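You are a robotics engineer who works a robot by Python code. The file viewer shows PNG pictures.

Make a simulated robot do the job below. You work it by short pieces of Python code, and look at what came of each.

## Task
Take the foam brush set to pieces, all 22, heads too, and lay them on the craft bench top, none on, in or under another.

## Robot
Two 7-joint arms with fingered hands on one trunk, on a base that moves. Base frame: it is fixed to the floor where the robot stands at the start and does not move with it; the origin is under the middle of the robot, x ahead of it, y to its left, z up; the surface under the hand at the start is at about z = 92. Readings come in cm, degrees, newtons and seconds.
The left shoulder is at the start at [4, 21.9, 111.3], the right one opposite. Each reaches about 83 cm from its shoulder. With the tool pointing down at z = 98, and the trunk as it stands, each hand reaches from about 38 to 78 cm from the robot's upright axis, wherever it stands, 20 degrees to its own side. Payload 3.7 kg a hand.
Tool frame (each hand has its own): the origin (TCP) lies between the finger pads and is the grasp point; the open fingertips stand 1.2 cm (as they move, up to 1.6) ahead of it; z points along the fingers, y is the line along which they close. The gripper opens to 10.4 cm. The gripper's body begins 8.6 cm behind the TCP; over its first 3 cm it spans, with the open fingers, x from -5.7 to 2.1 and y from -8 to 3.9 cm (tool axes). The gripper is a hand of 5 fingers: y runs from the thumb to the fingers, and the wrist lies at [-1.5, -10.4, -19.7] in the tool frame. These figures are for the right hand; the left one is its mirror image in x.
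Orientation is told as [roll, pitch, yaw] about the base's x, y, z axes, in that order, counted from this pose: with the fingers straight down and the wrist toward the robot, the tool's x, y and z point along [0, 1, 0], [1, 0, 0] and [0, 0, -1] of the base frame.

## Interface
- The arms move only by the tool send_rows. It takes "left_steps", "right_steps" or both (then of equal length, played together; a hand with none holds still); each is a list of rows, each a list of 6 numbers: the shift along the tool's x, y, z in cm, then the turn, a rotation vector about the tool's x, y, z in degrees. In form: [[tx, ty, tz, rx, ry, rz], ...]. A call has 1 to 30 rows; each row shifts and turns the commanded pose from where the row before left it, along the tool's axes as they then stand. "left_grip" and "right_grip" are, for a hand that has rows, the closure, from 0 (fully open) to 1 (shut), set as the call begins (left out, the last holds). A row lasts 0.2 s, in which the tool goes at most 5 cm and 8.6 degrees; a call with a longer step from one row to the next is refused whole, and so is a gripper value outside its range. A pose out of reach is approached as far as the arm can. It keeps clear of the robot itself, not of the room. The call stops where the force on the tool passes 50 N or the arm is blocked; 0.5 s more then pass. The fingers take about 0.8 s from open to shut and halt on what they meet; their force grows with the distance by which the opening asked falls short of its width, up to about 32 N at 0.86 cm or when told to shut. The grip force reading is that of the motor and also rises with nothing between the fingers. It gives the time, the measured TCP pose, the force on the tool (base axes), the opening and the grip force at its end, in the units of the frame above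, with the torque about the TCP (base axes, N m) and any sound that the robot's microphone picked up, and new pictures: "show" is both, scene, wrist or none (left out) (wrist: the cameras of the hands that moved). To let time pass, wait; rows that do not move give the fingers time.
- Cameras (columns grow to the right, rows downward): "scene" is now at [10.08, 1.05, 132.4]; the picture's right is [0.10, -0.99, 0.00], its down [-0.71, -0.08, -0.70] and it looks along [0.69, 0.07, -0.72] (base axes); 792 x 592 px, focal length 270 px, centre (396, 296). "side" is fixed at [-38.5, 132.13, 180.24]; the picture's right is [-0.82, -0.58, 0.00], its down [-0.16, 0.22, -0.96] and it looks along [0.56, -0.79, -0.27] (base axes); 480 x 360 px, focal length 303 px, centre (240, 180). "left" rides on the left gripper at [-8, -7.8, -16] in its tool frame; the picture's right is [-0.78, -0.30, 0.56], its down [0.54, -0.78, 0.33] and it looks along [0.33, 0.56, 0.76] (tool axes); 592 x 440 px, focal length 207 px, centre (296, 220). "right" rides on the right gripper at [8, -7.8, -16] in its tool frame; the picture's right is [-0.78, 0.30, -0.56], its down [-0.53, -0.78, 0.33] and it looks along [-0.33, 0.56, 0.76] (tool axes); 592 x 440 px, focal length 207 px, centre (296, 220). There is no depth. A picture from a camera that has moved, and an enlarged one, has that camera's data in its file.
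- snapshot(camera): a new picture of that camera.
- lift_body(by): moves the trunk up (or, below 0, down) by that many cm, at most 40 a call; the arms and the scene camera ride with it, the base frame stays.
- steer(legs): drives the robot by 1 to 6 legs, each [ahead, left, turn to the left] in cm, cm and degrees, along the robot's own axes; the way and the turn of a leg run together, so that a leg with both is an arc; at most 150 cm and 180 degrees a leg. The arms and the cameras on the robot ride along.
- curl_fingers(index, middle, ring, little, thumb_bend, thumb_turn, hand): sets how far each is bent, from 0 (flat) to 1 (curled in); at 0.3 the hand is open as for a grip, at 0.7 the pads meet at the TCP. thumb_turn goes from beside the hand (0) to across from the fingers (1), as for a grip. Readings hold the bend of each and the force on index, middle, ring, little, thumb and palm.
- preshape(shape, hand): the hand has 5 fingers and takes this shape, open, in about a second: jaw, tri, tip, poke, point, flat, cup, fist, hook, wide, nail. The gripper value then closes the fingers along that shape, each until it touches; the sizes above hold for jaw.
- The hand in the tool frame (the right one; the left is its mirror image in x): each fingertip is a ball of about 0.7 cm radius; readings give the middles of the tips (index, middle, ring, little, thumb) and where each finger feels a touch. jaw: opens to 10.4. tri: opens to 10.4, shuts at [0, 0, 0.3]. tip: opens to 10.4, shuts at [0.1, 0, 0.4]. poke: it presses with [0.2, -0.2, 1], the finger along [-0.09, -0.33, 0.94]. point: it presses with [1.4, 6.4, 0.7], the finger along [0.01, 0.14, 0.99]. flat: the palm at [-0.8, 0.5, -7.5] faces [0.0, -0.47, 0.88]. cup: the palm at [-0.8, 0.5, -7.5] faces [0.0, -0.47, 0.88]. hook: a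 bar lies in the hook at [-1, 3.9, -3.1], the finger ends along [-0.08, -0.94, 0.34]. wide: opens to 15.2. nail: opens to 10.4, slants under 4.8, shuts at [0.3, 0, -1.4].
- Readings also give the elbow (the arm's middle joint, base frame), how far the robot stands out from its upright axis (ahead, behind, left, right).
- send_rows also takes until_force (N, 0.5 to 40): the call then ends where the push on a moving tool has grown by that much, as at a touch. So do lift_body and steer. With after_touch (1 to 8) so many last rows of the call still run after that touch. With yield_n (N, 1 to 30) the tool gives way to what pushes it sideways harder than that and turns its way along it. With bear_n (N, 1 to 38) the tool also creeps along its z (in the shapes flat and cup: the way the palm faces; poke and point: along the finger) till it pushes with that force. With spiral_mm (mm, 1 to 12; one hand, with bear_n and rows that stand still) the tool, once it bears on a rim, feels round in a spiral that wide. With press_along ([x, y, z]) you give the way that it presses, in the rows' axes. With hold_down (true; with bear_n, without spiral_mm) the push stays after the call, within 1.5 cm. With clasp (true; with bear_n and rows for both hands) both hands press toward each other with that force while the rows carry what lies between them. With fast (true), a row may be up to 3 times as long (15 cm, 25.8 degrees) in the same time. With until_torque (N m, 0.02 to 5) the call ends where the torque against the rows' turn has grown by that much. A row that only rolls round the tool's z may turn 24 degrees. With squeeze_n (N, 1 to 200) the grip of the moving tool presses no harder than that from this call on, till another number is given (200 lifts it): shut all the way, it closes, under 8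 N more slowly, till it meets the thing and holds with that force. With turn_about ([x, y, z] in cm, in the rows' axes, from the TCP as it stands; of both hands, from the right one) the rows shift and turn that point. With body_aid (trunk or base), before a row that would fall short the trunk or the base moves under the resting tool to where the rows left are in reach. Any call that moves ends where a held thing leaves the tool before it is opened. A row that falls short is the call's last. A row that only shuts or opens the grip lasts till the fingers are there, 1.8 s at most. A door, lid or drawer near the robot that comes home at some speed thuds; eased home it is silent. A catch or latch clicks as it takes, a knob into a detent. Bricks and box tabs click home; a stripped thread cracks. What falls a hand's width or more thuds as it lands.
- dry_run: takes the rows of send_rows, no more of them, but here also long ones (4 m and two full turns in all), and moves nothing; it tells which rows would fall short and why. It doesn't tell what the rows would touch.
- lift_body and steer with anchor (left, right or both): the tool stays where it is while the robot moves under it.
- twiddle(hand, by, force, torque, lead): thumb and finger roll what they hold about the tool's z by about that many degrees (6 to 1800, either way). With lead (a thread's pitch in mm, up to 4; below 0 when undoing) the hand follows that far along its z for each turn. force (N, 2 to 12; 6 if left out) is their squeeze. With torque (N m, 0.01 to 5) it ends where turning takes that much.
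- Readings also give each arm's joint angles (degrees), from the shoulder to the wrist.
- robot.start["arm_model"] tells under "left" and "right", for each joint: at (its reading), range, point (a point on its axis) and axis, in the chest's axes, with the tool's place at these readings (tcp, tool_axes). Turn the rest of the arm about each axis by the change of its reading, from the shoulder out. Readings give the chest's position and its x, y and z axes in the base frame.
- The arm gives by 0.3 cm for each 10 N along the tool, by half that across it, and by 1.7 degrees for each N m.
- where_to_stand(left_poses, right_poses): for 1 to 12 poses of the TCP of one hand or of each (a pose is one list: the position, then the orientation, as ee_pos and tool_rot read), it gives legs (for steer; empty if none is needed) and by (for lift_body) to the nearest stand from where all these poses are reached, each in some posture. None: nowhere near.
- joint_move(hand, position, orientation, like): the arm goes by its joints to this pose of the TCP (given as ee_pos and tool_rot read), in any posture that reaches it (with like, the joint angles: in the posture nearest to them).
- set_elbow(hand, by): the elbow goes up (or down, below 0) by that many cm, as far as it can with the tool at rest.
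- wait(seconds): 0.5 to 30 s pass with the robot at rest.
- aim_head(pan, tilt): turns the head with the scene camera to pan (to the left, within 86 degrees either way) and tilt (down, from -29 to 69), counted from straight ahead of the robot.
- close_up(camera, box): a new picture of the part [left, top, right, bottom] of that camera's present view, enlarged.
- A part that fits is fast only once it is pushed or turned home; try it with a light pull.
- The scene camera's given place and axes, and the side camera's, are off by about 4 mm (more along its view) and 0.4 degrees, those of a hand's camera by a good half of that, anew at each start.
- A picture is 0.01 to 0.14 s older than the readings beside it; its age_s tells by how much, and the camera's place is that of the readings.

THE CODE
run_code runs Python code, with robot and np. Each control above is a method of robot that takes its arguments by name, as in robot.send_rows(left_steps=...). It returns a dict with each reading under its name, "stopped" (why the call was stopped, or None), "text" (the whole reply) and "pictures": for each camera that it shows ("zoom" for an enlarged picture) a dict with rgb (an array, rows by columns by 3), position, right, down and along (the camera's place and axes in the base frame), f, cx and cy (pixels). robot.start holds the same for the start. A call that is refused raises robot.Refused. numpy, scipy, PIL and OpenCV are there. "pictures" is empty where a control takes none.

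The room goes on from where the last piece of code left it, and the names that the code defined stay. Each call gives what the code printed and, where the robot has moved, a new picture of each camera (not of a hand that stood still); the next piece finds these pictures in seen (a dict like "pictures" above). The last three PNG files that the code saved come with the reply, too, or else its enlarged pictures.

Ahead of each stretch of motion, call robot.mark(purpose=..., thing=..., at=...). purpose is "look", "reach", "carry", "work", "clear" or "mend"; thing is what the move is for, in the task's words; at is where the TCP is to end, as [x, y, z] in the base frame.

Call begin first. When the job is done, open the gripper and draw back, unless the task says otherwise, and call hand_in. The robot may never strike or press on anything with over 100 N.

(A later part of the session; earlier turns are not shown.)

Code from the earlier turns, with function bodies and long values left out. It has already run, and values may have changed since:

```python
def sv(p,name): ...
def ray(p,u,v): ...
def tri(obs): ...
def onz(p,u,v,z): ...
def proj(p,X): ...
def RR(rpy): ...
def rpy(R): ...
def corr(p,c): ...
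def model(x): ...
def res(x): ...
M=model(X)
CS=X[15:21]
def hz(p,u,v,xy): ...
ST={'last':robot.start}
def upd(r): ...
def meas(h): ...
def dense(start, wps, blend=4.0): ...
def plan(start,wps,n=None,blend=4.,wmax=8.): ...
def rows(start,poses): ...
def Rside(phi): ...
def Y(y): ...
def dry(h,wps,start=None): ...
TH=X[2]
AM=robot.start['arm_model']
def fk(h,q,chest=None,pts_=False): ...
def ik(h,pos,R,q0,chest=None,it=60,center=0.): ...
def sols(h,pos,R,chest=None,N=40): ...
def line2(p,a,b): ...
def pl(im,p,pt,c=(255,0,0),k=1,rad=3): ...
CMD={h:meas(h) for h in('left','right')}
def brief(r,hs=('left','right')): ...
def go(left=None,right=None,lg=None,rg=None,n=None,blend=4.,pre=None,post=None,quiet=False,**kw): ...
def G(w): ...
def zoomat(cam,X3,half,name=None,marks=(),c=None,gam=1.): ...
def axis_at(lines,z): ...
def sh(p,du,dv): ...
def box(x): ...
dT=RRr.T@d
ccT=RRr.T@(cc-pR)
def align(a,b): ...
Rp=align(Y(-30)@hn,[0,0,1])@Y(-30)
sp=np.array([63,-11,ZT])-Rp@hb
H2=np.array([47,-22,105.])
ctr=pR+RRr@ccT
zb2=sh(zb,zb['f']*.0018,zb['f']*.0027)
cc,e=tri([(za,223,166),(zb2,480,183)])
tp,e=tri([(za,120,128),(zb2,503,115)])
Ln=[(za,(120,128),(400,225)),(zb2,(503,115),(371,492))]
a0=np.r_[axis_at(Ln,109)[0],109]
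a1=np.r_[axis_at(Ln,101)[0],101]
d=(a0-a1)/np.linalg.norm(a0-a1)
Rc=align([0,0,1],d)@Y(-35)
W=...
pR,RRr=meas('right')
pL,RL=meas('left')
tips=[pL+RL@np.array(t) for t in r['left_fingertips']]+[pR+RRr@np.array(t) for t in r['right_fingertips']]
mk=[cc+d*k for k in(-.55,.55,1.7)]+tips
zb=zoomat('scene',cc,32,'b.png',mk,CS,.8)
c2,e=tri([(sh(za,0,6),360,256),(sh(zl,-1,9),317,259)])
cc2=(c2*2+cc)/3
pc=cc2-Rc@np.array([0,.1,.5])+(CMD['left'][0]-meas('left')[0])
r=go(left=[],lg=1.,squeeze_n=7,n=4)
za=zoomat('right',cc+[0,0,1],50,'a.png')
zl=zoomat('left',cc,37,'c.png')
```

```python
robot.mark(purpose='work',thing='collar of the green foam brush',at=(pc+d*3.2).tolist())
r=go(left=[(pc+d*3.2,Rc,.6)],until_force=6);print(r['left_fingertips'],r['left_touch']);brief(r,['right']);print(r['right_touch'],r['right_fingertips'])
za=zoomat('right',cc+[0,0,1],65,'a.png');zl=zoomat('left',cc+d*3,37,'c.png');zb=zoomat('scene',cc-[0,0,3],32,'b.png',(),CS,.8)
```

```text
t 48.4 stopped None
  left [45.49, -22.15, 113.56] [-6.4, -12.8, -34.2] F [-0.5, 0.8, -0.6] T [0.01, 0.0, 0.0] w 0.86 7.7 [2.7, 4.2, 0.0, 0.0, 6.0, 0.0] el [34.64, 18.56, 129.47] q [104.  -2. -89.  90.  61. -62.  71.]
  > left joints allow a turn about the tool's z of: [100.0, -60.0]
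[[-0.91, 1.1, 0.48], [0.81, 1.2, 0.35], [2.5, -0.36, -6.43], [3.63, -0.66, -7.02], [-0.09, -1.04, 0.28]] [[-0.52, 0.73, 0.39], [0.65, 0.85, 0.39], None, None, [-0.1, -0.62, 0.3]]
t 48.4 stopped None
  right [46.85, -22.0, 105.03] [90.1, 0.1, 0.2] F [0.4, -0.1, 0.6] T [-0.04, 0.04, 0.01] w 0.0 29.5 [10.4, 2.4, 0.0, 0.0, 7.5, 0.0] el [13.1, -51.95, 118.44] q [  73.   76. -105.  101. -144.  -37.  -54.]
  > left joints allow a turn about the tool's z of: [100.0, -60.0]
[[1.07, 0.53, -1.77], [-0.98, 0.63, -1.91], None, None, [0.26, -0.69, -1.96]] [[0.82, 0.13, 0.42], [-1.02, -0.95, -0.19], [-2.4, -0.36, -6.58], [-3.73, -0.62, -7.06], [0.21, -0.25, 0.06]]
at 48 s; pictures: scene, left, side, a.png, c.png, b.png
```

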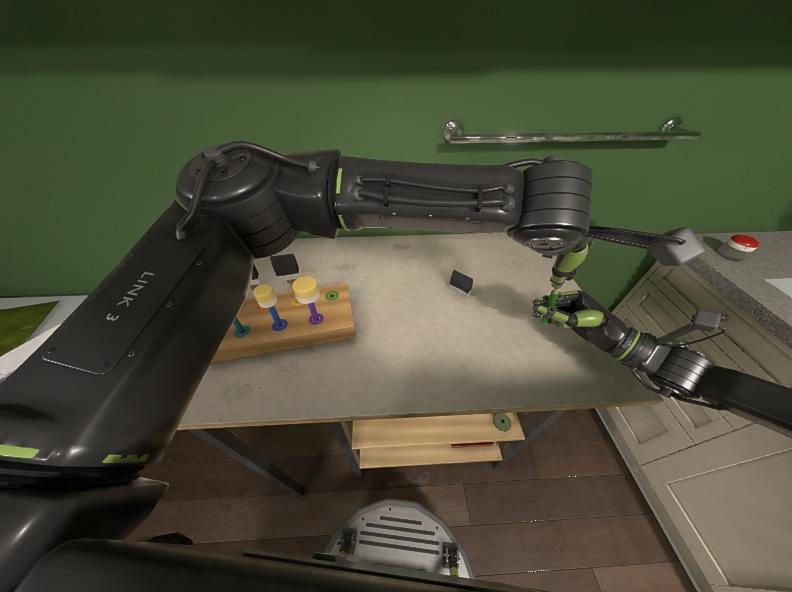

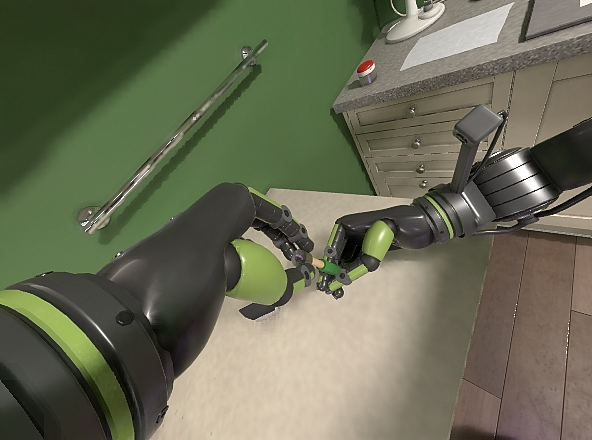

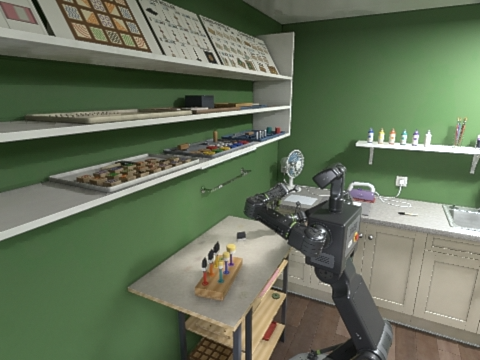

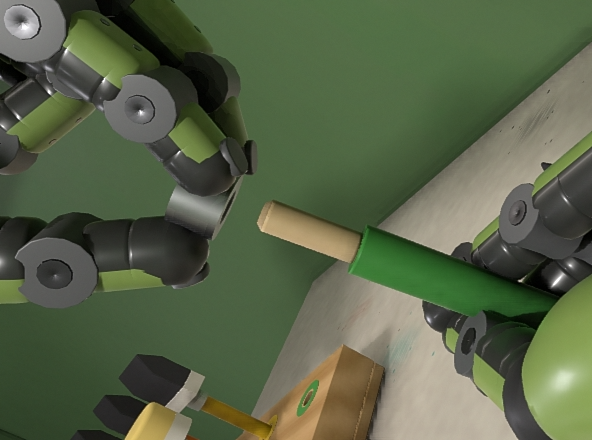

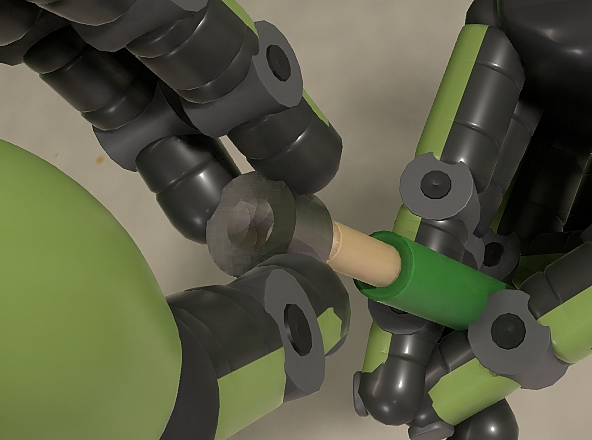

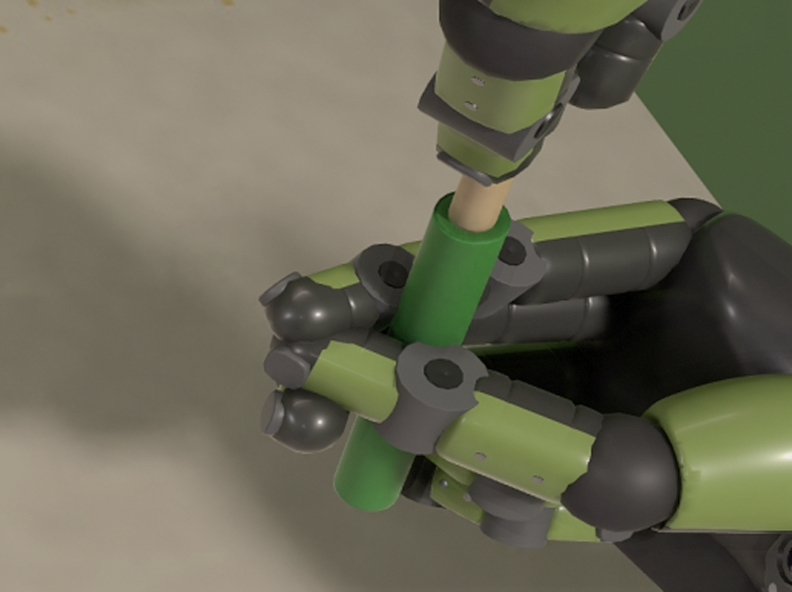

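```python
ZT=91.97
cp=np.array([67,6,ZT+1.15]);hp=np.array([63,-31,ZT+1.25])
WL=[(np.array([50,-14,114.]),Y(-30),4.),(cp+[-1,-1,8],Y(-15),4.),(cp+[0,0,.7],Y(-15),2.)]
WR=[(hp+[-3,0,8],Y(0),4.),(hp+[0,0,.7],Y(0),2.)]
dry('left',WL);dry('right',WR)
robot.mark(purpose='carry',thing='collar and handle of the green foam brush',at=cp.tolist())
r=go(left=WL,right=WR,pre={'right':1})
print(r['right_touch'],r['right_fingertips'])
za=zoomat('right',hp,60,'a.png');zl=zoomat('left',cp,37,'c.png');zb=zoomat('scene',hp,30,'b.png',(),CS,.8)
```

```text
every row is in reach
left fingertips at the last pose, as now bent (base frame): [[67.9, 4.7, 93.3], [68.5, 6.4, 93.3], [67.4, 8.4, 100.2], [67.5, 9.6, 100.7], [66.0, 6.1, 93.4]]
right hand would fall short: row 1, 2 (row 1: joint 3, 5 at its end (1 is at the shoulder); short by 10.4 cm and 58.0 degrees; another posture of the arm reaches the last pose; with body_aid the robot looks for a place from which the rows are in reach)
right fingertips at the last pose, as now bent (base frame): [[63.1, -30.2, 93.6], [62.0, -32.1, 94.1], [62.6, -33.6, 100.6], [62.4, -34.8, 101.1], [62.8, -30.9, 94.0]]
!! left off by [-12.1  -14.36  16.46]
!! right off by [-11.7    5.82   9.75]
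t 50.1 stopped None
  left [54.9, -8.36, 110.28] [0.1, 0.4, -25.4] F [-0.5, 0.0, 0.3] T [-0.02, 0.06, 0.0] w 0.88 7.9 [4.1, 5.1, 0.0, 0.0, 6.5, 0.1] el [34.77, 24.62, 128.58] q [103.   9. -92.  81.  74. -68.  52.]
  right [51.3, -25.18, 103.67] [59.6, 0.2, 0.2] F [-0.7, -1.1, -0.3] T [0.02, 0.02, 0.0] w 0.0 29.8 [10.0, 2.3, 0.0, 0.0, 7.1, 0.0] el [16.2, -50.72, 126.82] q [ 120.   67. -147.   98. -164.  -24.  -39.]
  > right hand out of reach, approached as far as the arm can: row 6 (row 6: joint 3, 5 at its end (1 is at the shoulder); short by 0.7 cm and 4.0 degrees)
  > left joints allow a turn about the tool's z of: [80.0, -80.0]
  > right joints allow a turn about the tool's z of: [0.0, -110.0]
[[0.93, 0.5, -1.68], [-0.95, 0.63, -1.87], None, None, [0.27, -0.66, -1.97]] [[0.82, 0.13, 0.42], [-1.02, -0.95, -0.19], [-2.4, -0.36, -6.58], [-3.73, -0.62, -7.06], [0.21, -0.25, 0.06]]
at 50 s; pictures: scene, right, left, side, a.png, c.png, b.png
```

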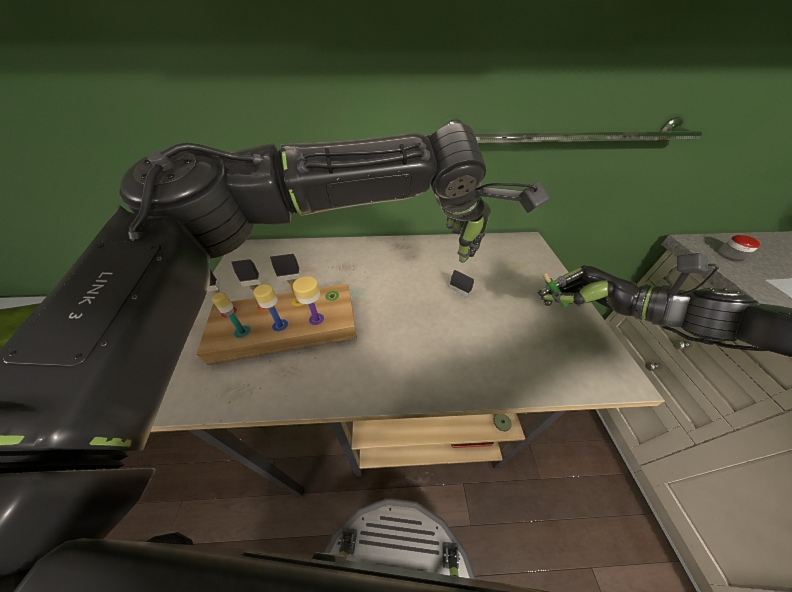

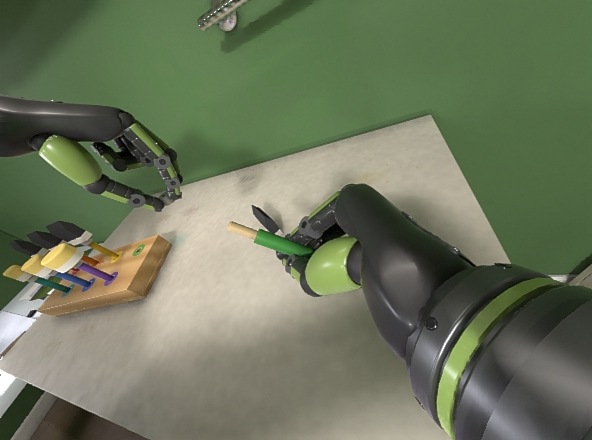

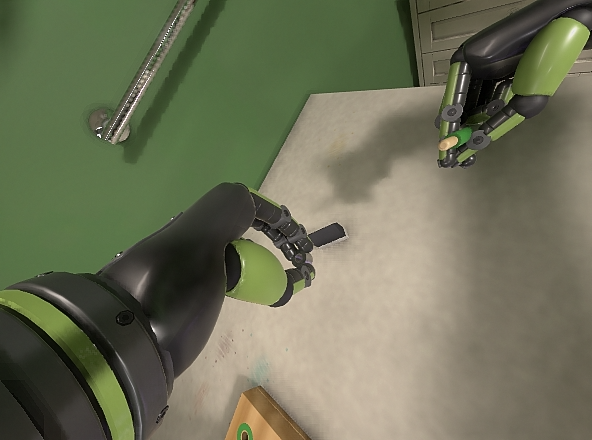

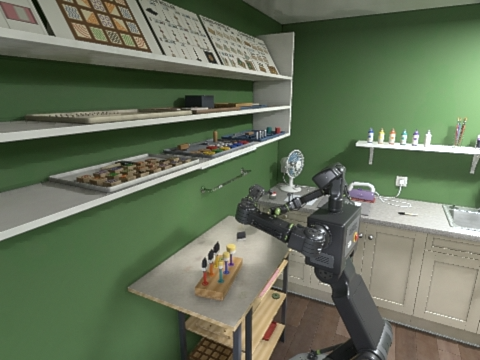

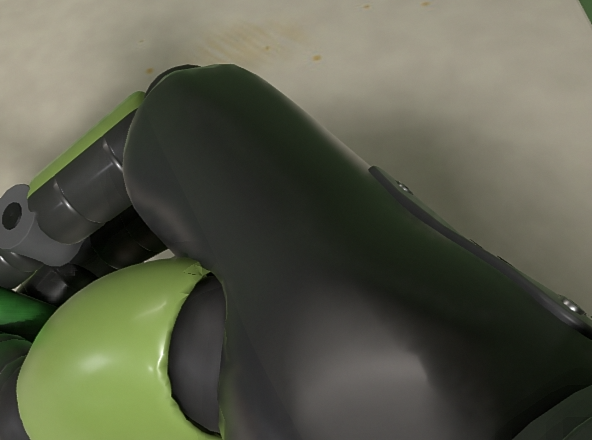

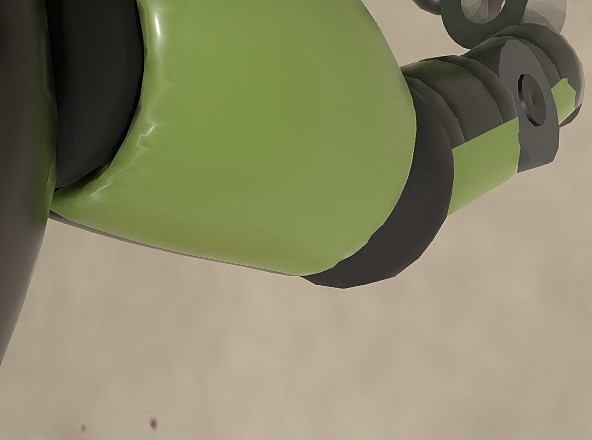

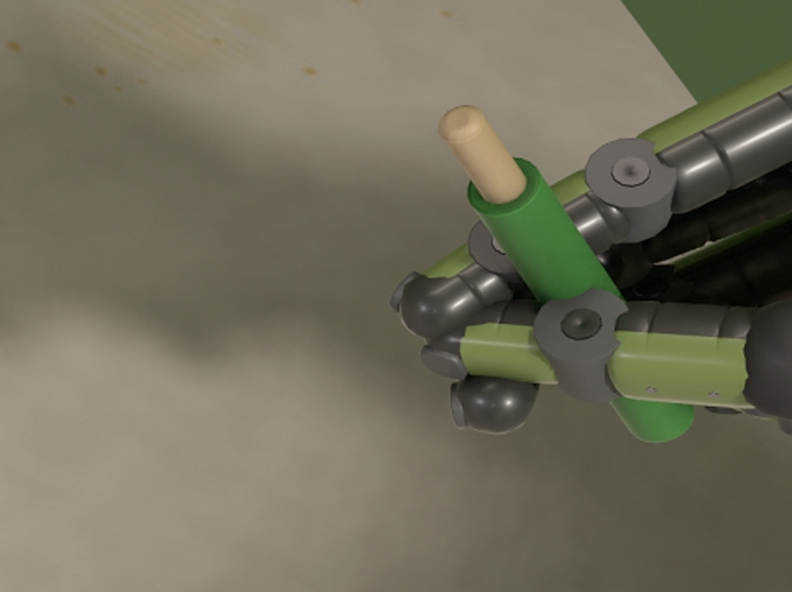

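```python
CMD={h:meas(h) for h in('left','right')}
def track(h,q,start,wps,verbose=False):
    ps=plan(start,wps,n=24);Q=[np.array(q,float)];EL=[]
    for p,R in ps:
        q,e,el=ik(h,p,R,Q[-1],it=12);Q.append(q);EL.append(el)
    Q=np.array(Q);rg=np.array(AM[h]['range'])
    print('   end',Q[-1].round(),'travel',np.abs(np.diff(Q,axis=0)).sum(0).round(),'margin',np.minimum(Q-rg[:,0],rg[:,1]-Q).min().round(),'min|q6|',np.abs(Q[:,5]).min().round(),'el',EL[-1].round(),'e',round(e,2))
    return Q[-1]
for yaw in(0,30,50):
  for q0 in([85,40,-97,75,-115,55,-140],[60,35,-54,75,45,-63,24]):
    lp=np.array([58,-31,94.]);q,e,el=ik('right',lp,Y(yaw),q0);print(yaw,q.round(),el.round())
    for phi in (90,):
        q2=track('right',q,(lp,Y(yaw)),[(lp+[0,0,6],Y(yaw)),(H2,Rside(phi))])
        q3=track('right',q2,(H2,Rside(phi)),[(lp+[0,0,6],Y(yaw)),(lp,Y(yaw))])
```

```text
0 [  85.   57.  -97.   93. -121.   51. -132.] [ 23. -48. 119.]
   end [   4.   52.   -8.  101.  -43.   40. -172.] travel [91. 42. 89.  9. 84. 44. 40.] margin 0.0 min|q6| 28.0 el [  8. -47. 102.] e 0.03
   end [  55.   53.  -54.   93. -131.   66. -145.] travel [60. 28. 46.  9. 87. 40. 29.] margin 0.0 min|q6| 39.0 el [ 22. -46. 111.] e 0.02
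0 [ 52.  51. -50.  93.  48. -68.  34.] [ 22. -46. 110.]
   end [  4.  50.  -5. 101. 133. -41.  11.] travel [58. 26. 45.  9. 85. 39. 25.] margin 31.0 min|q6| 41.0 el [  8. -46. 101.] e 0.0
   end [ 53.  52. -52.  93.  48. -67.  34.] travel [59. 27. 46.  9. 84. 39. 26.] margin 31.0 min|q6| 41.0 el [ 22. -46. 110.] e 0.02
30 [  81.   58.  -91.   82.  -90.   44. -172.] [ 23. -48. 118.]
   end [   3.   44.    1.  101.  -57.   47. -163.] travel [83. 21. 92. 19. 33. 36.  9.] margin 0.0 min|q6| 44.0 el [  8. -44.  99.] e 0.0
   end [  74.   57.  -81.   82.  -94.   48. -172.] travel [71. 20. 82. 19. 43. 49.  9.] margin 0.0 min|q6| 47.0 el [ 22. -48. 117.] e 5.37
30 [ 55.  52. -50.  83.  74. -61. -10.] [ 22. -46. 111.]
   end [  5.  57. -13. 101. 145. -37.   2.] travel [59. 14. 37. 19. 71. 37. 14.] margin 19.0 min|q6| 37.0 el [  8. -48. 104.] e 0.0
   end [ 55.  53. -51.  83.  74. -60. -10.] travel [60. 15. 38. 19. 70. 37. 13.] margin 19.0 min|q6| 37.0 el [ 22. -46. 111.] e 0.01
50 [  63.   49.  -56.   68.  -88.   66. -172.] [ 25. -45. 113.]
   end [   9.   19.   21.  102.  -83.   72. -153.] travel [60. 31. 77. 34. 12. 34. 19.] margin 0.0 min|q6| 66.0 el [ 11. -33.  92.] e 0.0
   end [  60.   47.  -50.   68.  -91.   68. -172.] travel [55. 28. 71. 34. 13. 36. 19.] margin 0.0 min|q6| 68.0 el [ 25. -44. 111.] e 17.47
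50 [ 58.  49. -50.  72.  88. -67. -39.] [ 24. -45. 111.]
   end [  7.  60. -16. 101. 151. -35.  -3.] travel [61. 13. 33. 30. 63. 45. 37.] margin 13.0 min|q6| 35.0 el [  8. -49. 105.] e 0.0
   end [ 58.  49. -50.  72.  88. -67. -39.] travel [61. 13. 33. 30. 62. 45. 37.] margin 13.0 min|q6| 35.0 el [ 24. -45. 111.] e 0.02
at 50 s; pictures: none, as the robot has not moved
```

```python
q0=np.array(ST['last']['right_joint angles'])
for like in([55,45,-52,80,48,-66,30],[85,45,-97,80,-118,52,-140]):
    q1,e,el=ik('right',hp+[0,0,7],Y(0),like);print(q1.round(),e)
    for t in np.linspace(0,1,7):
        p,R,PP,_=fk('right',q0+(q1-q0)*t,None,True);print('  ',p,rpy(R).round(),'wrist',PP[5].round(),'elbow',PP[3].round(),'cam',(p+R@[8,-7.8,-16]).round())
```

```text
[ 64.  44. -50.  80.  51. -73.  26.] 0.018372227150583873
   [ 51.42 -25.23 103.88] [60. -0.  0.] wrist [ 41. -43. 113.] elbow [ 17. -51. 127.] cam [ 44. -35. 119.]
   [ 56.74 -21.07 118.02] [103.  15.  -2.] wrist [ 45. -40. 115.] elbow [ 19. -50. 126.] cam [ 50. -38. 124.]
   [ 61.96 -25.21 129.85] [155.  23.  14.] wrist [ 47. -36. 117.] elbow [ 22. -49. 124.] cam [ 54. -42. 123.]
   [ 66.66 -35.08 132.59] [-152.   13.   31.] wrist [ 49. -33. 119.] elbow [ 24. -47. 122.] cam [ 56. -41. 117.]
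   [ 69.47 -42.97 123.97] [-103.   -6.   31.] wrist [ 51. -31. 120.] elbow [ 25. -46. 119.] cam [ 57. -35. 112.]
   [ 68.38 -41.65 109.65] [-51. -14.  14.] wrist [ 52. -31. 120.] elbow [ 26. -45. 116.] cam [ 56. -27. 112.]
   [ 62.98 -30.99 100.22] [-0.  0.  0.] wrist [ 53. -32. 120.] elbow [ 26. -43. 112.] cam [ 55. -23. 116.]
[  90.   50.  -94.   80. -111.   56. -143.] 0.01117621756871844
   [ 51.42 -25.23 103.88] [60. -0.  0.] wrist [ 41. -43. 113.] elbow [ 17. -51. 127.] cam [ 44. -35. 119.]
   [ 57.82 -26.72 105.13] [ 50. -12.  -6.] wrist [ 44. -41. 114.] elbow [ 18. -50. 127.] cam [ 46. -33. 120.]
   [ 62.7  -28.6  105.83] [ 39. -20. -10.] wrist [ 46. -39. 116.] elbow [ 20. -49. 126.] cam [ 49. -30. 120.]
   [ 65.73 -30.45 105.6 ] [ 27. -23. -11.] wrist [ 48. -37. 117.] elbow [ 22. -48. 125.] cam [ 52. -28. 119.]
   [ 66.73 -31.72 104.33] [ 16. -20. -10.] wrist [ 50. -36. 118.] elbow [ 23. -47. 124.] cam [ 54. -26. 118.]
   [ 65.73 -31.96 102.33] [  6. -12.  -7.] wrist [ 51. -34. 119.] elbow [ 25. -46. 123.] cam [ 55. -24. 117.]
   [ 62.99 -31.   100.22] [ 0. -0. -0.] wrist [ 53. -32. 120.] elbow [ 26. -45. 122.] cam [ 55. -23. 116.]
at 50 s; pictures: none, as the robot has not moved
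```

```python
robot.mark(purpose='carry',thing='collar of the green foam brush',at=cp.tolist())
r=go(left=[(cp+[-1,-1,8],Y(-15),4.),(cp+[0,0,.6],Y(-15),2.)])
r=go(left=[(cp+[0,0,-.15],Y(-15),.3)],until_force=2)
zl=zoomat('left',cp,37,'c.png')
robot.mark(purpose='clear',thing='collar of the green foam brush',at=(cp+[0,0,6]).tolist())
r=go(left=[],lg=G(2.6))
zl=zoomat('left',cp,37,'b.png')
robot.mark(purpose='carry',thing='handle of the green foam brush',at=hp.tolist())
r=upd(robot.joint_move(hand='right',position=(hp+[0,0,7]).tolist(),orientation=[0,0,0],like=[float(a) for a in q1]));brief(r,['right']);print(r['right_touch'])
CMD['right']=(hp+[0,0,7],Y(0))
za=zoomat('right',hp+[0,0,8],60,'a.png')
```

```text
t 52.8 stopped None
  left [67.1, 5.84, 93.62] [0.1, -0.1, -14.9] F [-0.3, -0.5, -0.8] T [-0.05, 0.04, -0.02] w 0.88 7.3 [4.0, 5.1, 0.0, 0.0, 6.5, 0.0] el [34.93, 28.84, 118.75] q [ 86.  16. -99.  60.  68. -48.  40.]
  > left joints allow a turn about the tool's z of: [50.0, -70.0]
t 54.1 stopped stopped in row 4 (left hand): the force on the tool changed by as much as was asked; the commanded pose now lies on the row's line, as far along as the tool got
  left [67.0, 5.99, 93.2] [0.2, -0.1, -14.9] F [-0.3, 0.1, 0.7] T [-0.02, 0.01, -0.01] w 0.89 7.0 [3.9, 6.2, 0.0, 0.0, 6.5, 0.0] el [34.89, 28.6, 118.8] q [ 85.  16. -99.  60.  67. -48.  40.]
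  > left joints allow a turn about the tool's z of: [50.0, -70.0]
  > stopped in row 4 (left hand): the force on the tool changed by as much as was asked; the commanded pose now lies on the row's line, as far along as the tool got
t 55.4 stopped None
  left [66.98, 6.01, 93.2] [0.2, -0.1, -14.9] F [-1.3, 0.4, 0.6] T [0.01, 0.03, 0.0] w 2.91 6.0 [0.1, 0.0, 0.0, 0.0, 1.1, 0.0] el [34.89, 28.6, 118.8] q [ 85.  16. -99.  60.  68. -48.  40.]
  > left joints allow a turn about the tool's z of: [50.0, -70.0]
Traceback (most recent call last):
  File "code33", line 10, in <module>
    r=upd(robot.joint_move(hand='right',position=(hp+[0,0,7]).tolist(),orientation=[0,0,0],like=[float(a) for a in q1]));brief(r,['right']);print(r['right_touch'])
          ~~~~~~~~~~~~~~~~^^^^^^^^^^^^^^^^^^^^^^^^^^^^^^^^^^^^^^^^^^^^^^^^^^^^^^^^^^^^^^^^^^^^^^^^^^^^^^^^^^^^^^^^^^^^^
Refused: it found no way there; nothing moved
at 55 s; pictures: scene, left, side, c.png, b.png
```

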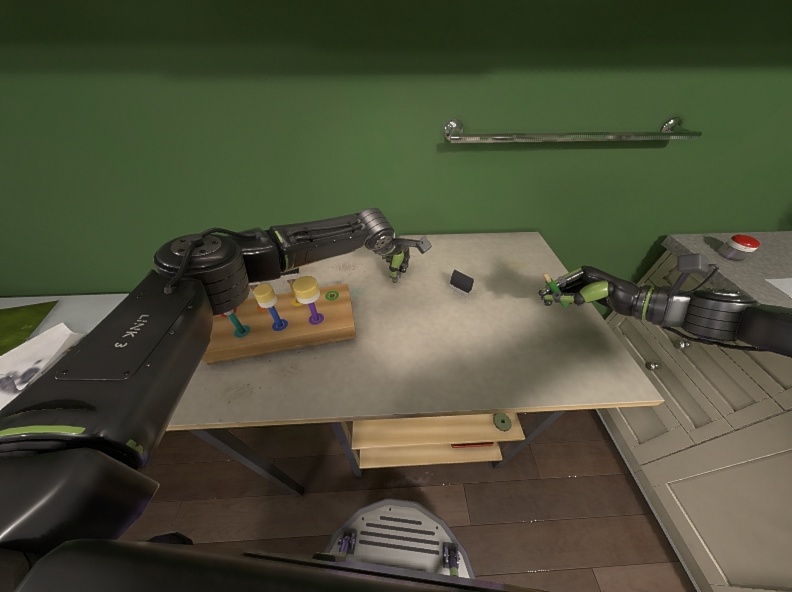

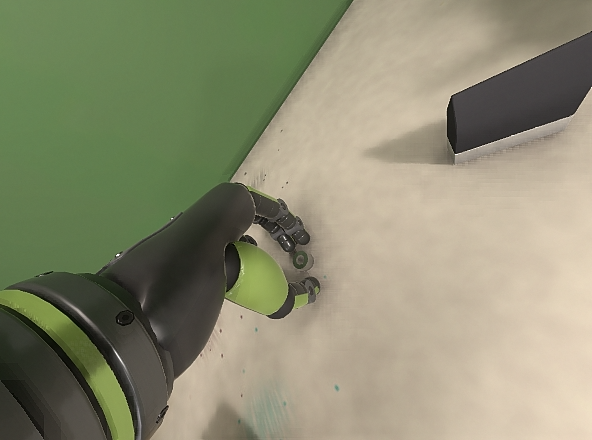

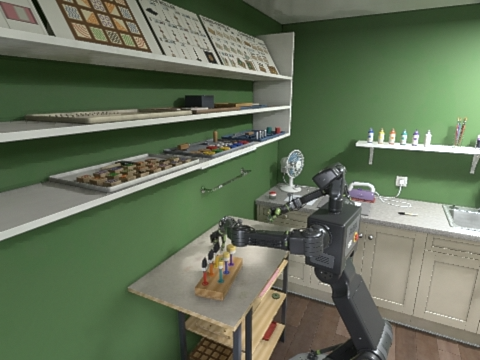

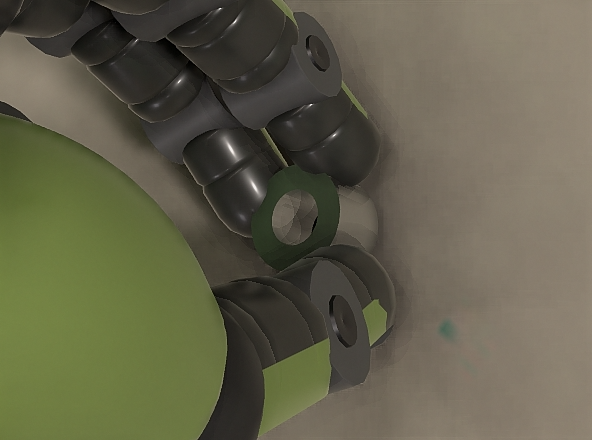

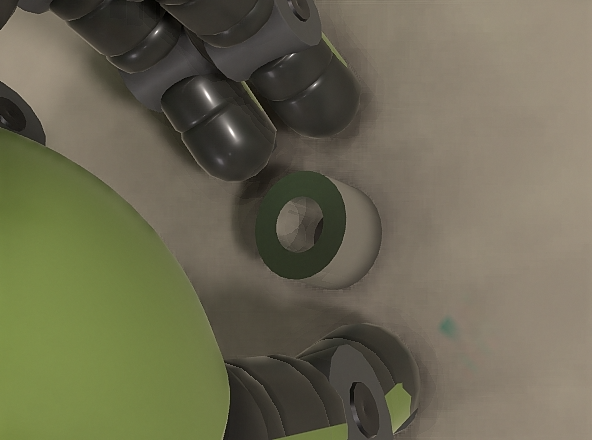

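```python
CMD['right']=meas('right')
def ok(h,wps,start=None,fine=True):
    st=start or CMD[h]
    ps=[];s0=st
    if fine:
        ps=plan(st,wps)
        if len(ps)>30: ps=[ps[int(i)] for i in np.linspace(0,len(ps)-1,31)[1:].round()]
    else: ps=[(np.array(w[0],float),w[1]) for w in wps]
    t=robot.dry_run(**{h+'_steps':rows(st,ps)})['text'].split('\n')[0]
    return t
for yaw in (0,-20,-40):
  for mid in ([60,0,-25],[50,-15,-30],[40,-20,-15],[60,0,-45]):
    W=[(np.array([57,-28,105.]),RR(mid)),(hp+[0,0,7],Y(yaw)),(hp,Y(yaw))]
    print(yaw,mid,ok('right',W)[:150])
```

```text
0 [60, 0, -25] every row is in reach
0 [50, -15, -30] every row is in reach
0 [40, -20, -15] every row is in reach
0 [60, 0, -45] every row is in reach
-20 [60, 0, -25] every row is in reach
-20 [50, -15, -30] every row is in reach
-20 [40, -20, -15] every row is in reach
-20 [60, 0, -45] every row is in reach
-40 [60, 0, -25] every row is in reach
-40 [50, -15, -30] every row is in reach
-40 [40, -20, -15] every row is in reach
-40 [60, 0, -45] every row is in reach
at 55 s; pictures: scene, side
```

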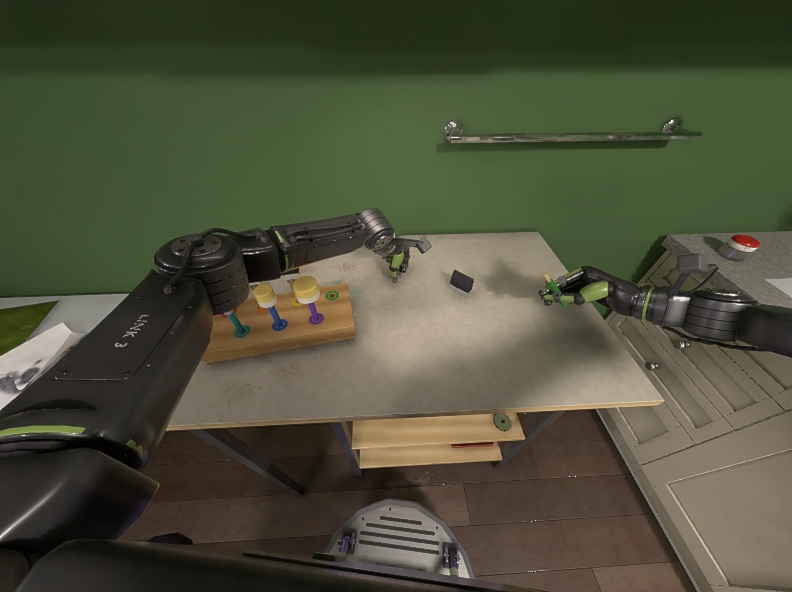

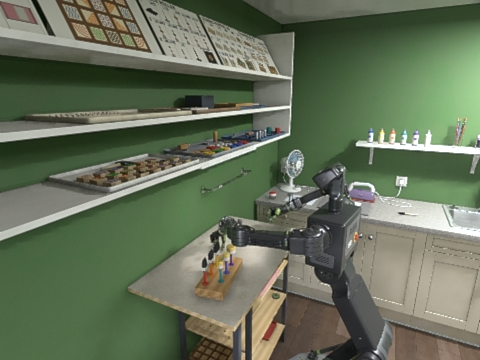

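```python
def go2(left=None,right=None,**kw):
    for h,w in(('left',left),('right',right)):
        if w:
            t=ok(h,w);assert t.startswith('every'),t
    return go(left,right,**kw)
pg=np.r_[M['yellow'][:2],107.3]
WL=[(CMD['left'][0]+[0,0,5],Y(-15),2.5,2.5),(np.array([58,20,115.]),Y(10),4.),(pg+[0,0,7.5],Y(TH),3.5,3.),(pg,Y(TH),1.8)]
WR=[(np.array([57,-28,104.]),RR([48,-8,-22]),4.),(hp+[0,0,6],Y(-15),3.),(hp+[0,0,.6],Y(-15),2.)]
robot.mark(purpose='carry',thing='handle of the green foam brush (right); left reaches for the yellow brush',at=hp.tolist())
r=go2(left=WL,right=WR,lg=G(3.6));print(r['right_touch'],r['right_fingertips'])
za=zoomat('right',hp+[0,0,2],60,'a.png');zb=zoomat('scene',hp+[0,0,2],30,'b.png',(),CS,.8);zl=zoomat('left',pg,50,'c.png',[M['yTL'],M['yTR'],M['yellow']])
```

```text
t 59.9 stopped None
  left [51.14, 27.28, 107.32] [-0.3, 0.2, 18.5] F [0.2, 0.2, 0.7] T [-0.01, 0.0, 0.0] w 3.34 0.1 [0.1, 0.1, 0.1, 0.1, 0.0, 0.0] el [21.62, 47.88, 126.41] q [106.  59. -99. 113.  64. -80.  76.]
  right [63.13, -31.02, 93.86] [0.0, 0.0, -15.1] F [0.5, 0.0, -0.9] T [-0.02, 0.04, 0.04] w 0.0 29.9 [9.2, 2.2, 0.0, 0.0, 7.3, 0.1] el [28.38, -41.89, 125.68] q [ 102.   42. -125.   79. -114.   44. -110.]
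  > left joints allow a turn about the tool's z of: [200.0, -130.0]
  > right joints allow a turn about the tool's z of: [90.0, -20.0]
[[1.0, 0.52, -1.71], [-1.04, 0.57, -1.95], None, None, [0.26, -0.66, -1.98]] [[0.82, 0.13, 0.42], [-1.02, -0.95, -0.19], [-2.4, -0.36, -6.58], [-3.73, -0.62, -7.06], [0.21, -0.25, 0.06]]
at 60 s; pictures: scene, right, left, side, a.png, b.png, c.png
```

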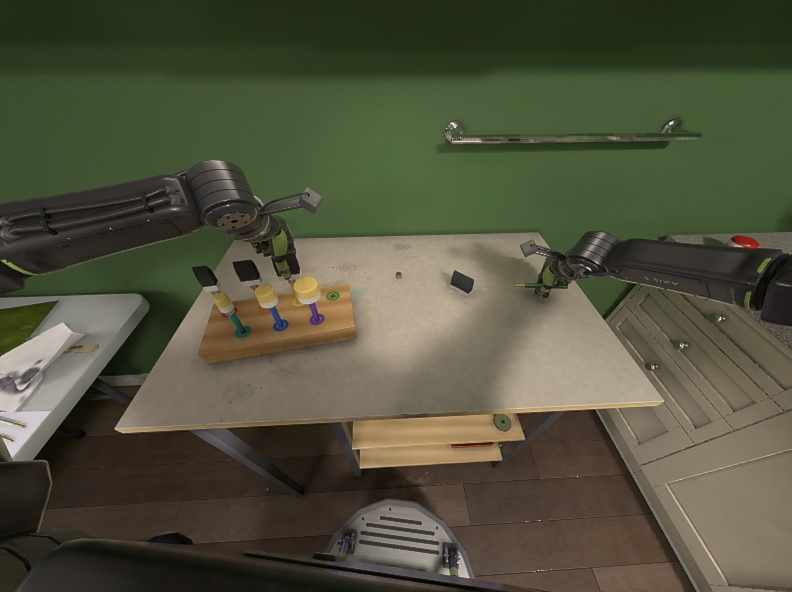

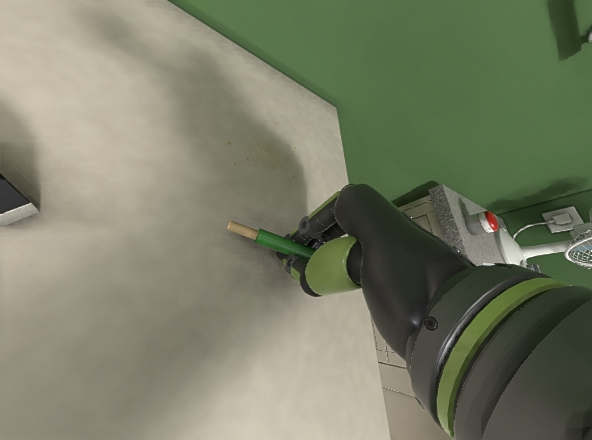

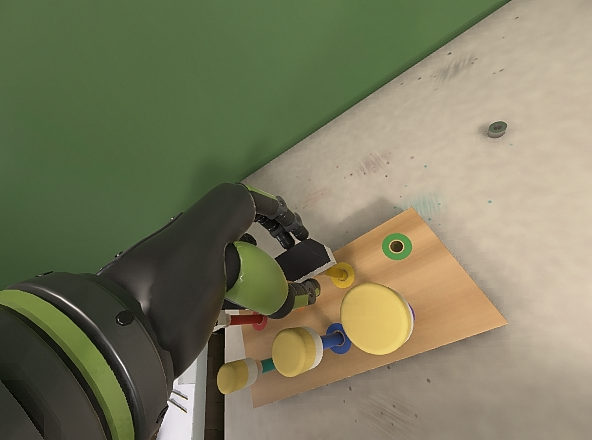

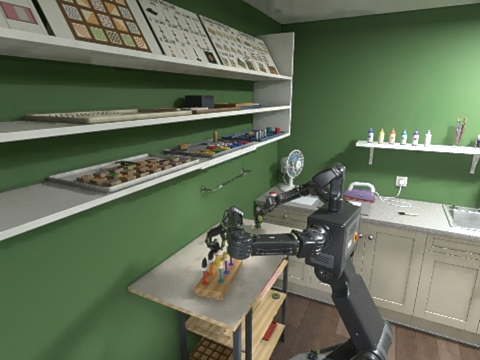

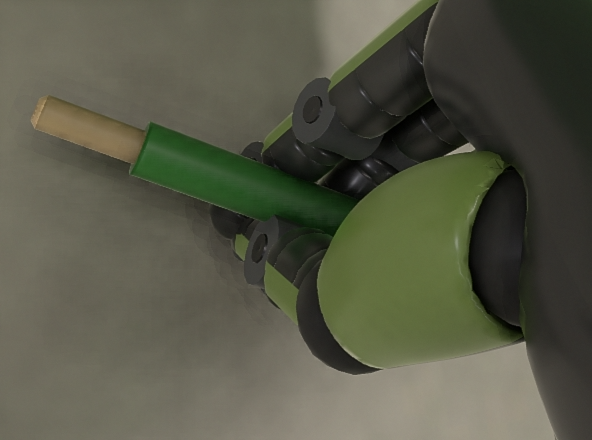

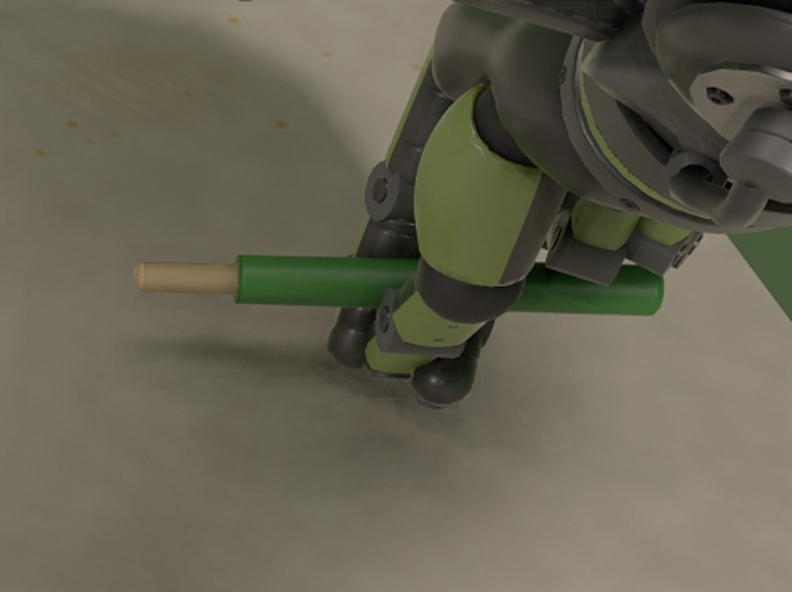

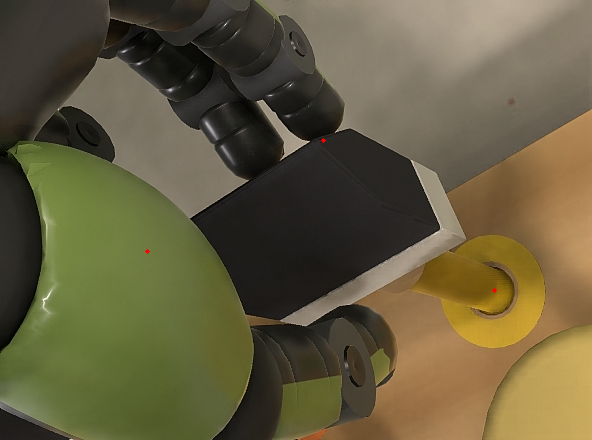

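```python
r=go(right=[(hp+[0,0,.0],Y(-15),.4)],until_force=2.5)
r=go(right=[],rg=G(.9),n=3);print(r['right_touch'],r['right_fingertips'])
za=zoomat('right',hp+[0,0,1],60,'a.png');zb=zoomat('scene',hp+[0,0,1],30,'b.png',(),CS,.8)
```

```text
t 60.8 stopped None
  right [63.11, -31.14, 93.26] [0.0, 0.0, -15.1] F [-0.7, 0.6, -1.1] T [0.0, -0.01, 0.0] w 0.0 30.2 [9.4, 2.2, 0.0, 0.0, 7.3, 0.1] el [28.3, -42.27, 124.19] q [  99.   43. -121.   79. -116.   46. -111.]
  > right joints allow a turn about the tool's z of: [90.0, -30.0]
t 62.3 stopped None
  right [63.11, -31.13, 93.3] [0.0, 0.0, -15.1] F [-0.2, -0.3, -0.8] T [-0.01, 0.01, 0.0] w 0.95 0.1 [0.1, 0.0, 0.0, 0.0, 0.0, 0.0] el [28.03, -42.33, 124.5] q [  99.   43. -121.   79. -116.   46. -111.]
  > right joints allow a turn about the tool's z of: [90.0, -30.0]
Traceback (most recent call last):
  File "code36", line 3, in <module>
    r=go(right=[],rg=G(.9),n=3);print(r['right_touch'],r['right_fingertips'])
                                      ~^^^^^^^^^^^^^^^
KeyError: 'right_touch'
at 62 s; pictures: scene, right, side
```

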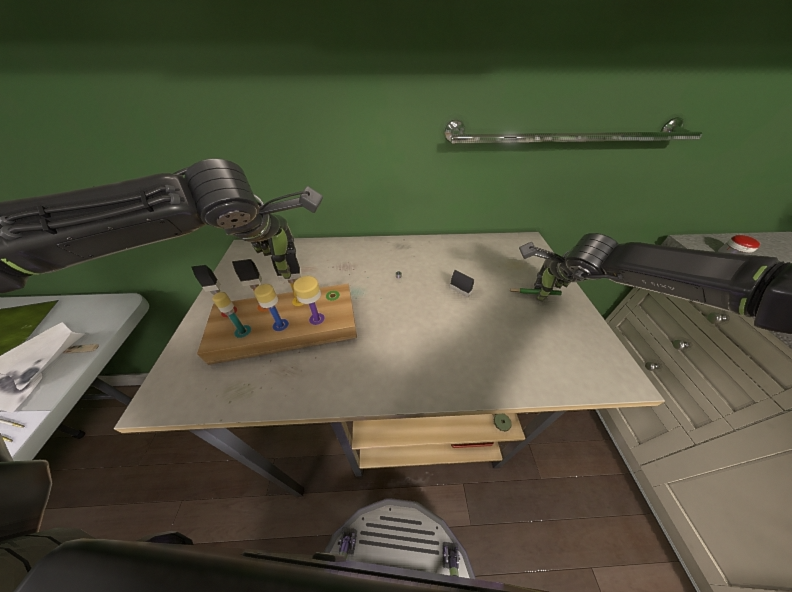

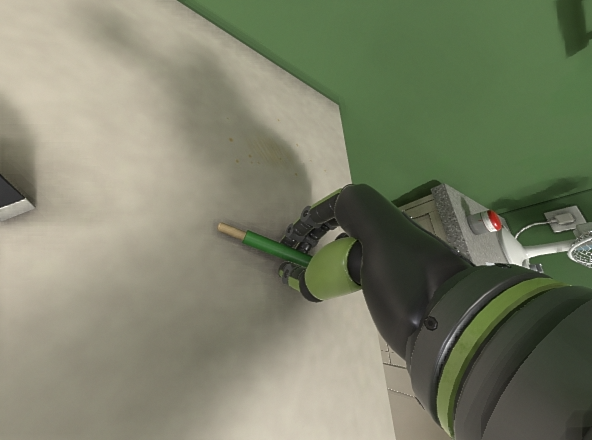

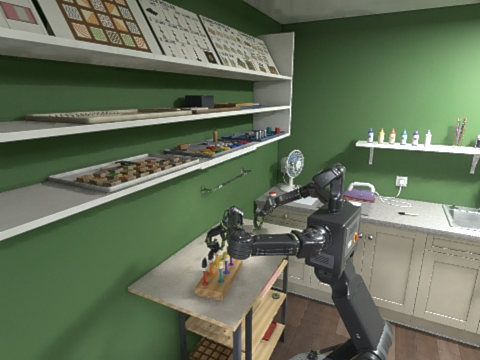

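```python
print(ST['last']['right_fingertips'])
za=zoomat('right',hp+[0,0,0],60,'a.png');zb=zoomat('scene',hp+[0,0,1],30,'b.png',(),CS,.8)
```

```text
[[0.84, 1.09, 0.44], [-0.92, 1.08, 0.37], [-2.5, -0.78, -5.62], [-3.63, -0.81, -6.16], [-0.01, -1.24, 0.36]]
at 62 s; pictures: a.png, b.png
```

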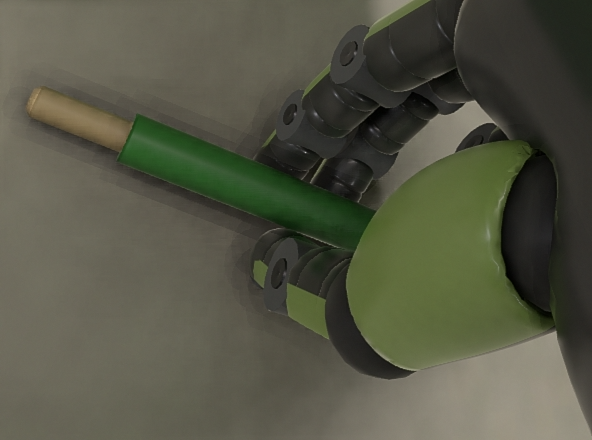

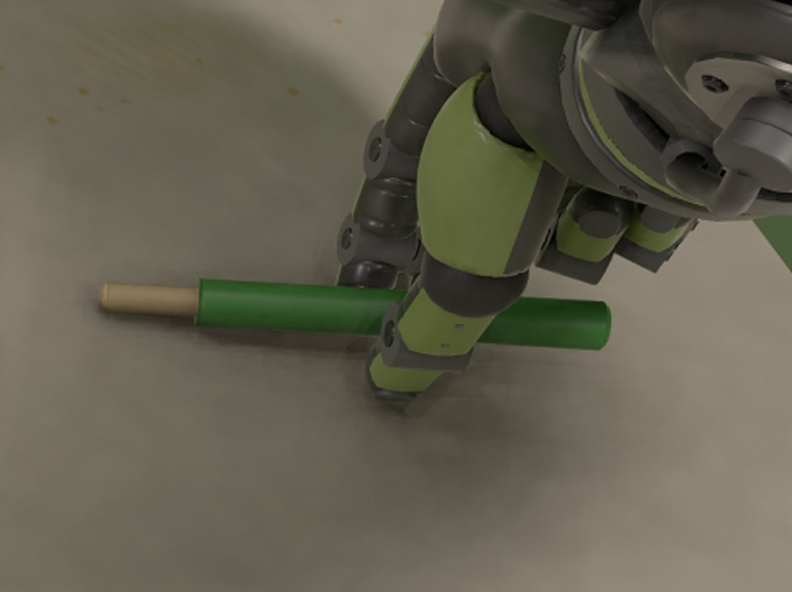

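```python
robot.mark(purpose='clear',thing='handle of the green foam brush (right); left grips the yellow head',at=hp.tolist())
r=go(left=[],right=[],rg=G(2.4),lg=1.,squeeze_n=18,n=3);print(r.get('left_touch'))
za=zoomat('right',hp+[0,0,0],60,'a.png');zb=zoomat('scene',hp+[0,0,1],30,'b.png',(),CS,.8)
```

```text
t 64.2 stopped None
  left [51.17, 27.28, 107.32] [-0.3, 0.2, 18.5] F [-0.2, 0.9, 0.2] T [0.0, 0.01, -0.02] w 1.23 18.0 [9.0, 7.6, 0.0, 0.0, 16.6, 0.0] el [21.43, 47.79, 126.33] q [106.  59. -99. 113.  64. -80.  76.]
  right [63.11, -31.13, 93.3] [0.0, 0.0, -15.1] F [-0.8, 0.2, 0.1] T [0.03, 0.01, -0.03] w 2.43 0.1 [0.0, 0.0, 0.0, 0.1, 0.0, 0.0] el [28.03, -42.33, 124.5] q [  99.   43. -121.   79. -116.   46. -111.]
  > left joints allow a turn about the tool's z of: [200.0, -130.0]
  > right joints allow a turn about the tool's z of: [90.0, -30.0]
[[-0.88, 0.85, 0.36], [0.8, 1.01, 0.35], None, None, [0.04, -0.85, 0.3]]
at 64 s; pictures: scene, right, left, side, a.png, b.png
```

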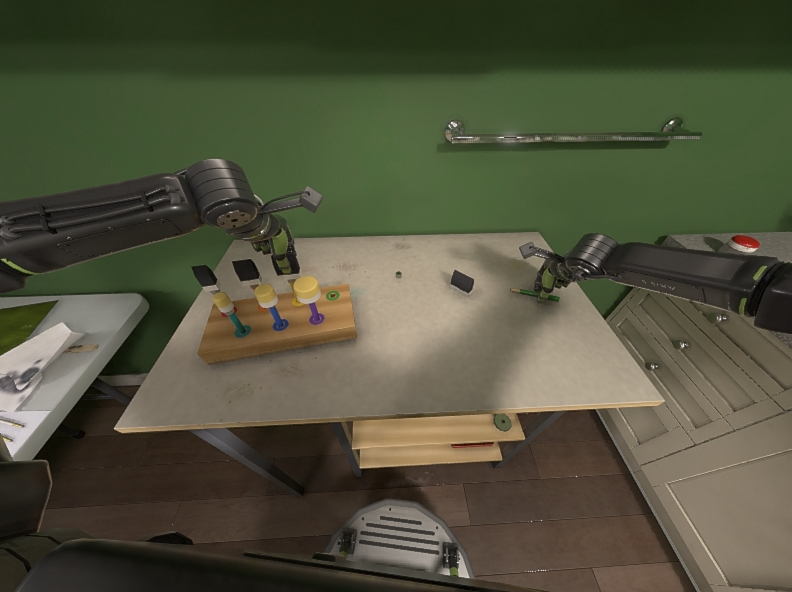

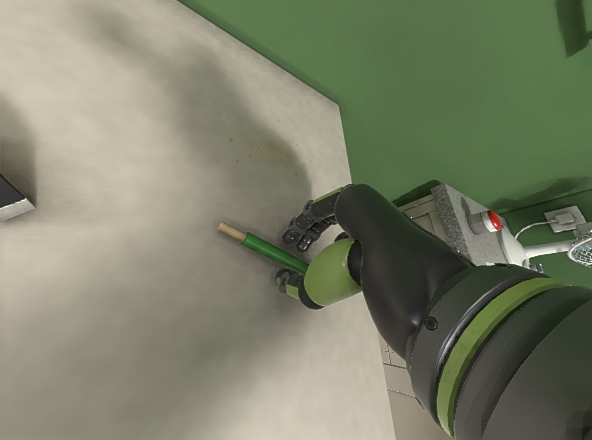

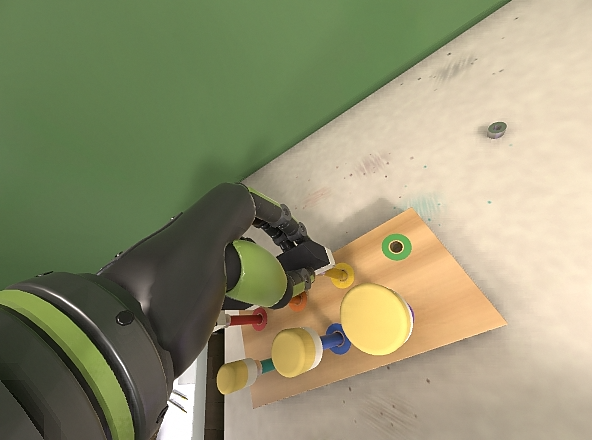

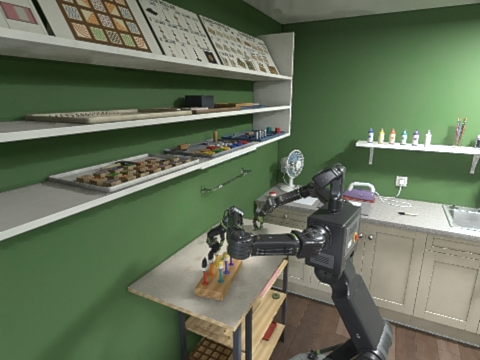

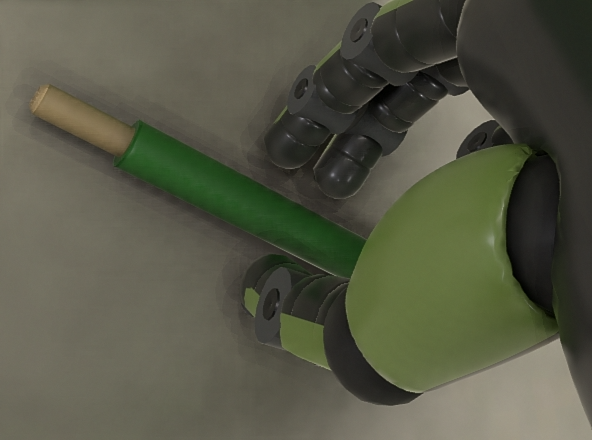

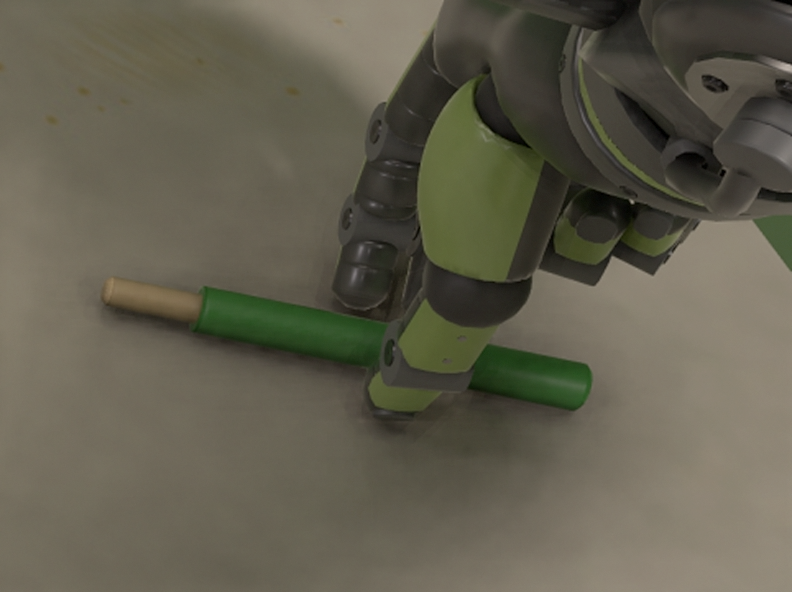

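```python
PHI=72.;H3=np.array([48,-21.,105.]);RS=Rside(PHI);ZH=-1.75;YH=-32.
def toH(p0,R0_): return [(p0+[0,0,4.5],R0_,2.5,2.5),(H3,RS,4.)]
def toLay(p,yaw=-18): return [(p+[-1,0,6.5],Y(yaw),4.),(p+[0,0,.6],Y(yaw),2.)]
WR=toH(CMD['right'][0],CMD['right'][1])
print(ok('right',WR))
for x in(58.5,50,42):print(x,ok('right',WR+toLay(np.array([x,-31,93.25])),fine=False))
```

```text
every row is in reach
58.5 every row is in reach
50 every row is in reach
42 every row is in reach
at 64 s; pictures: scene, side
```

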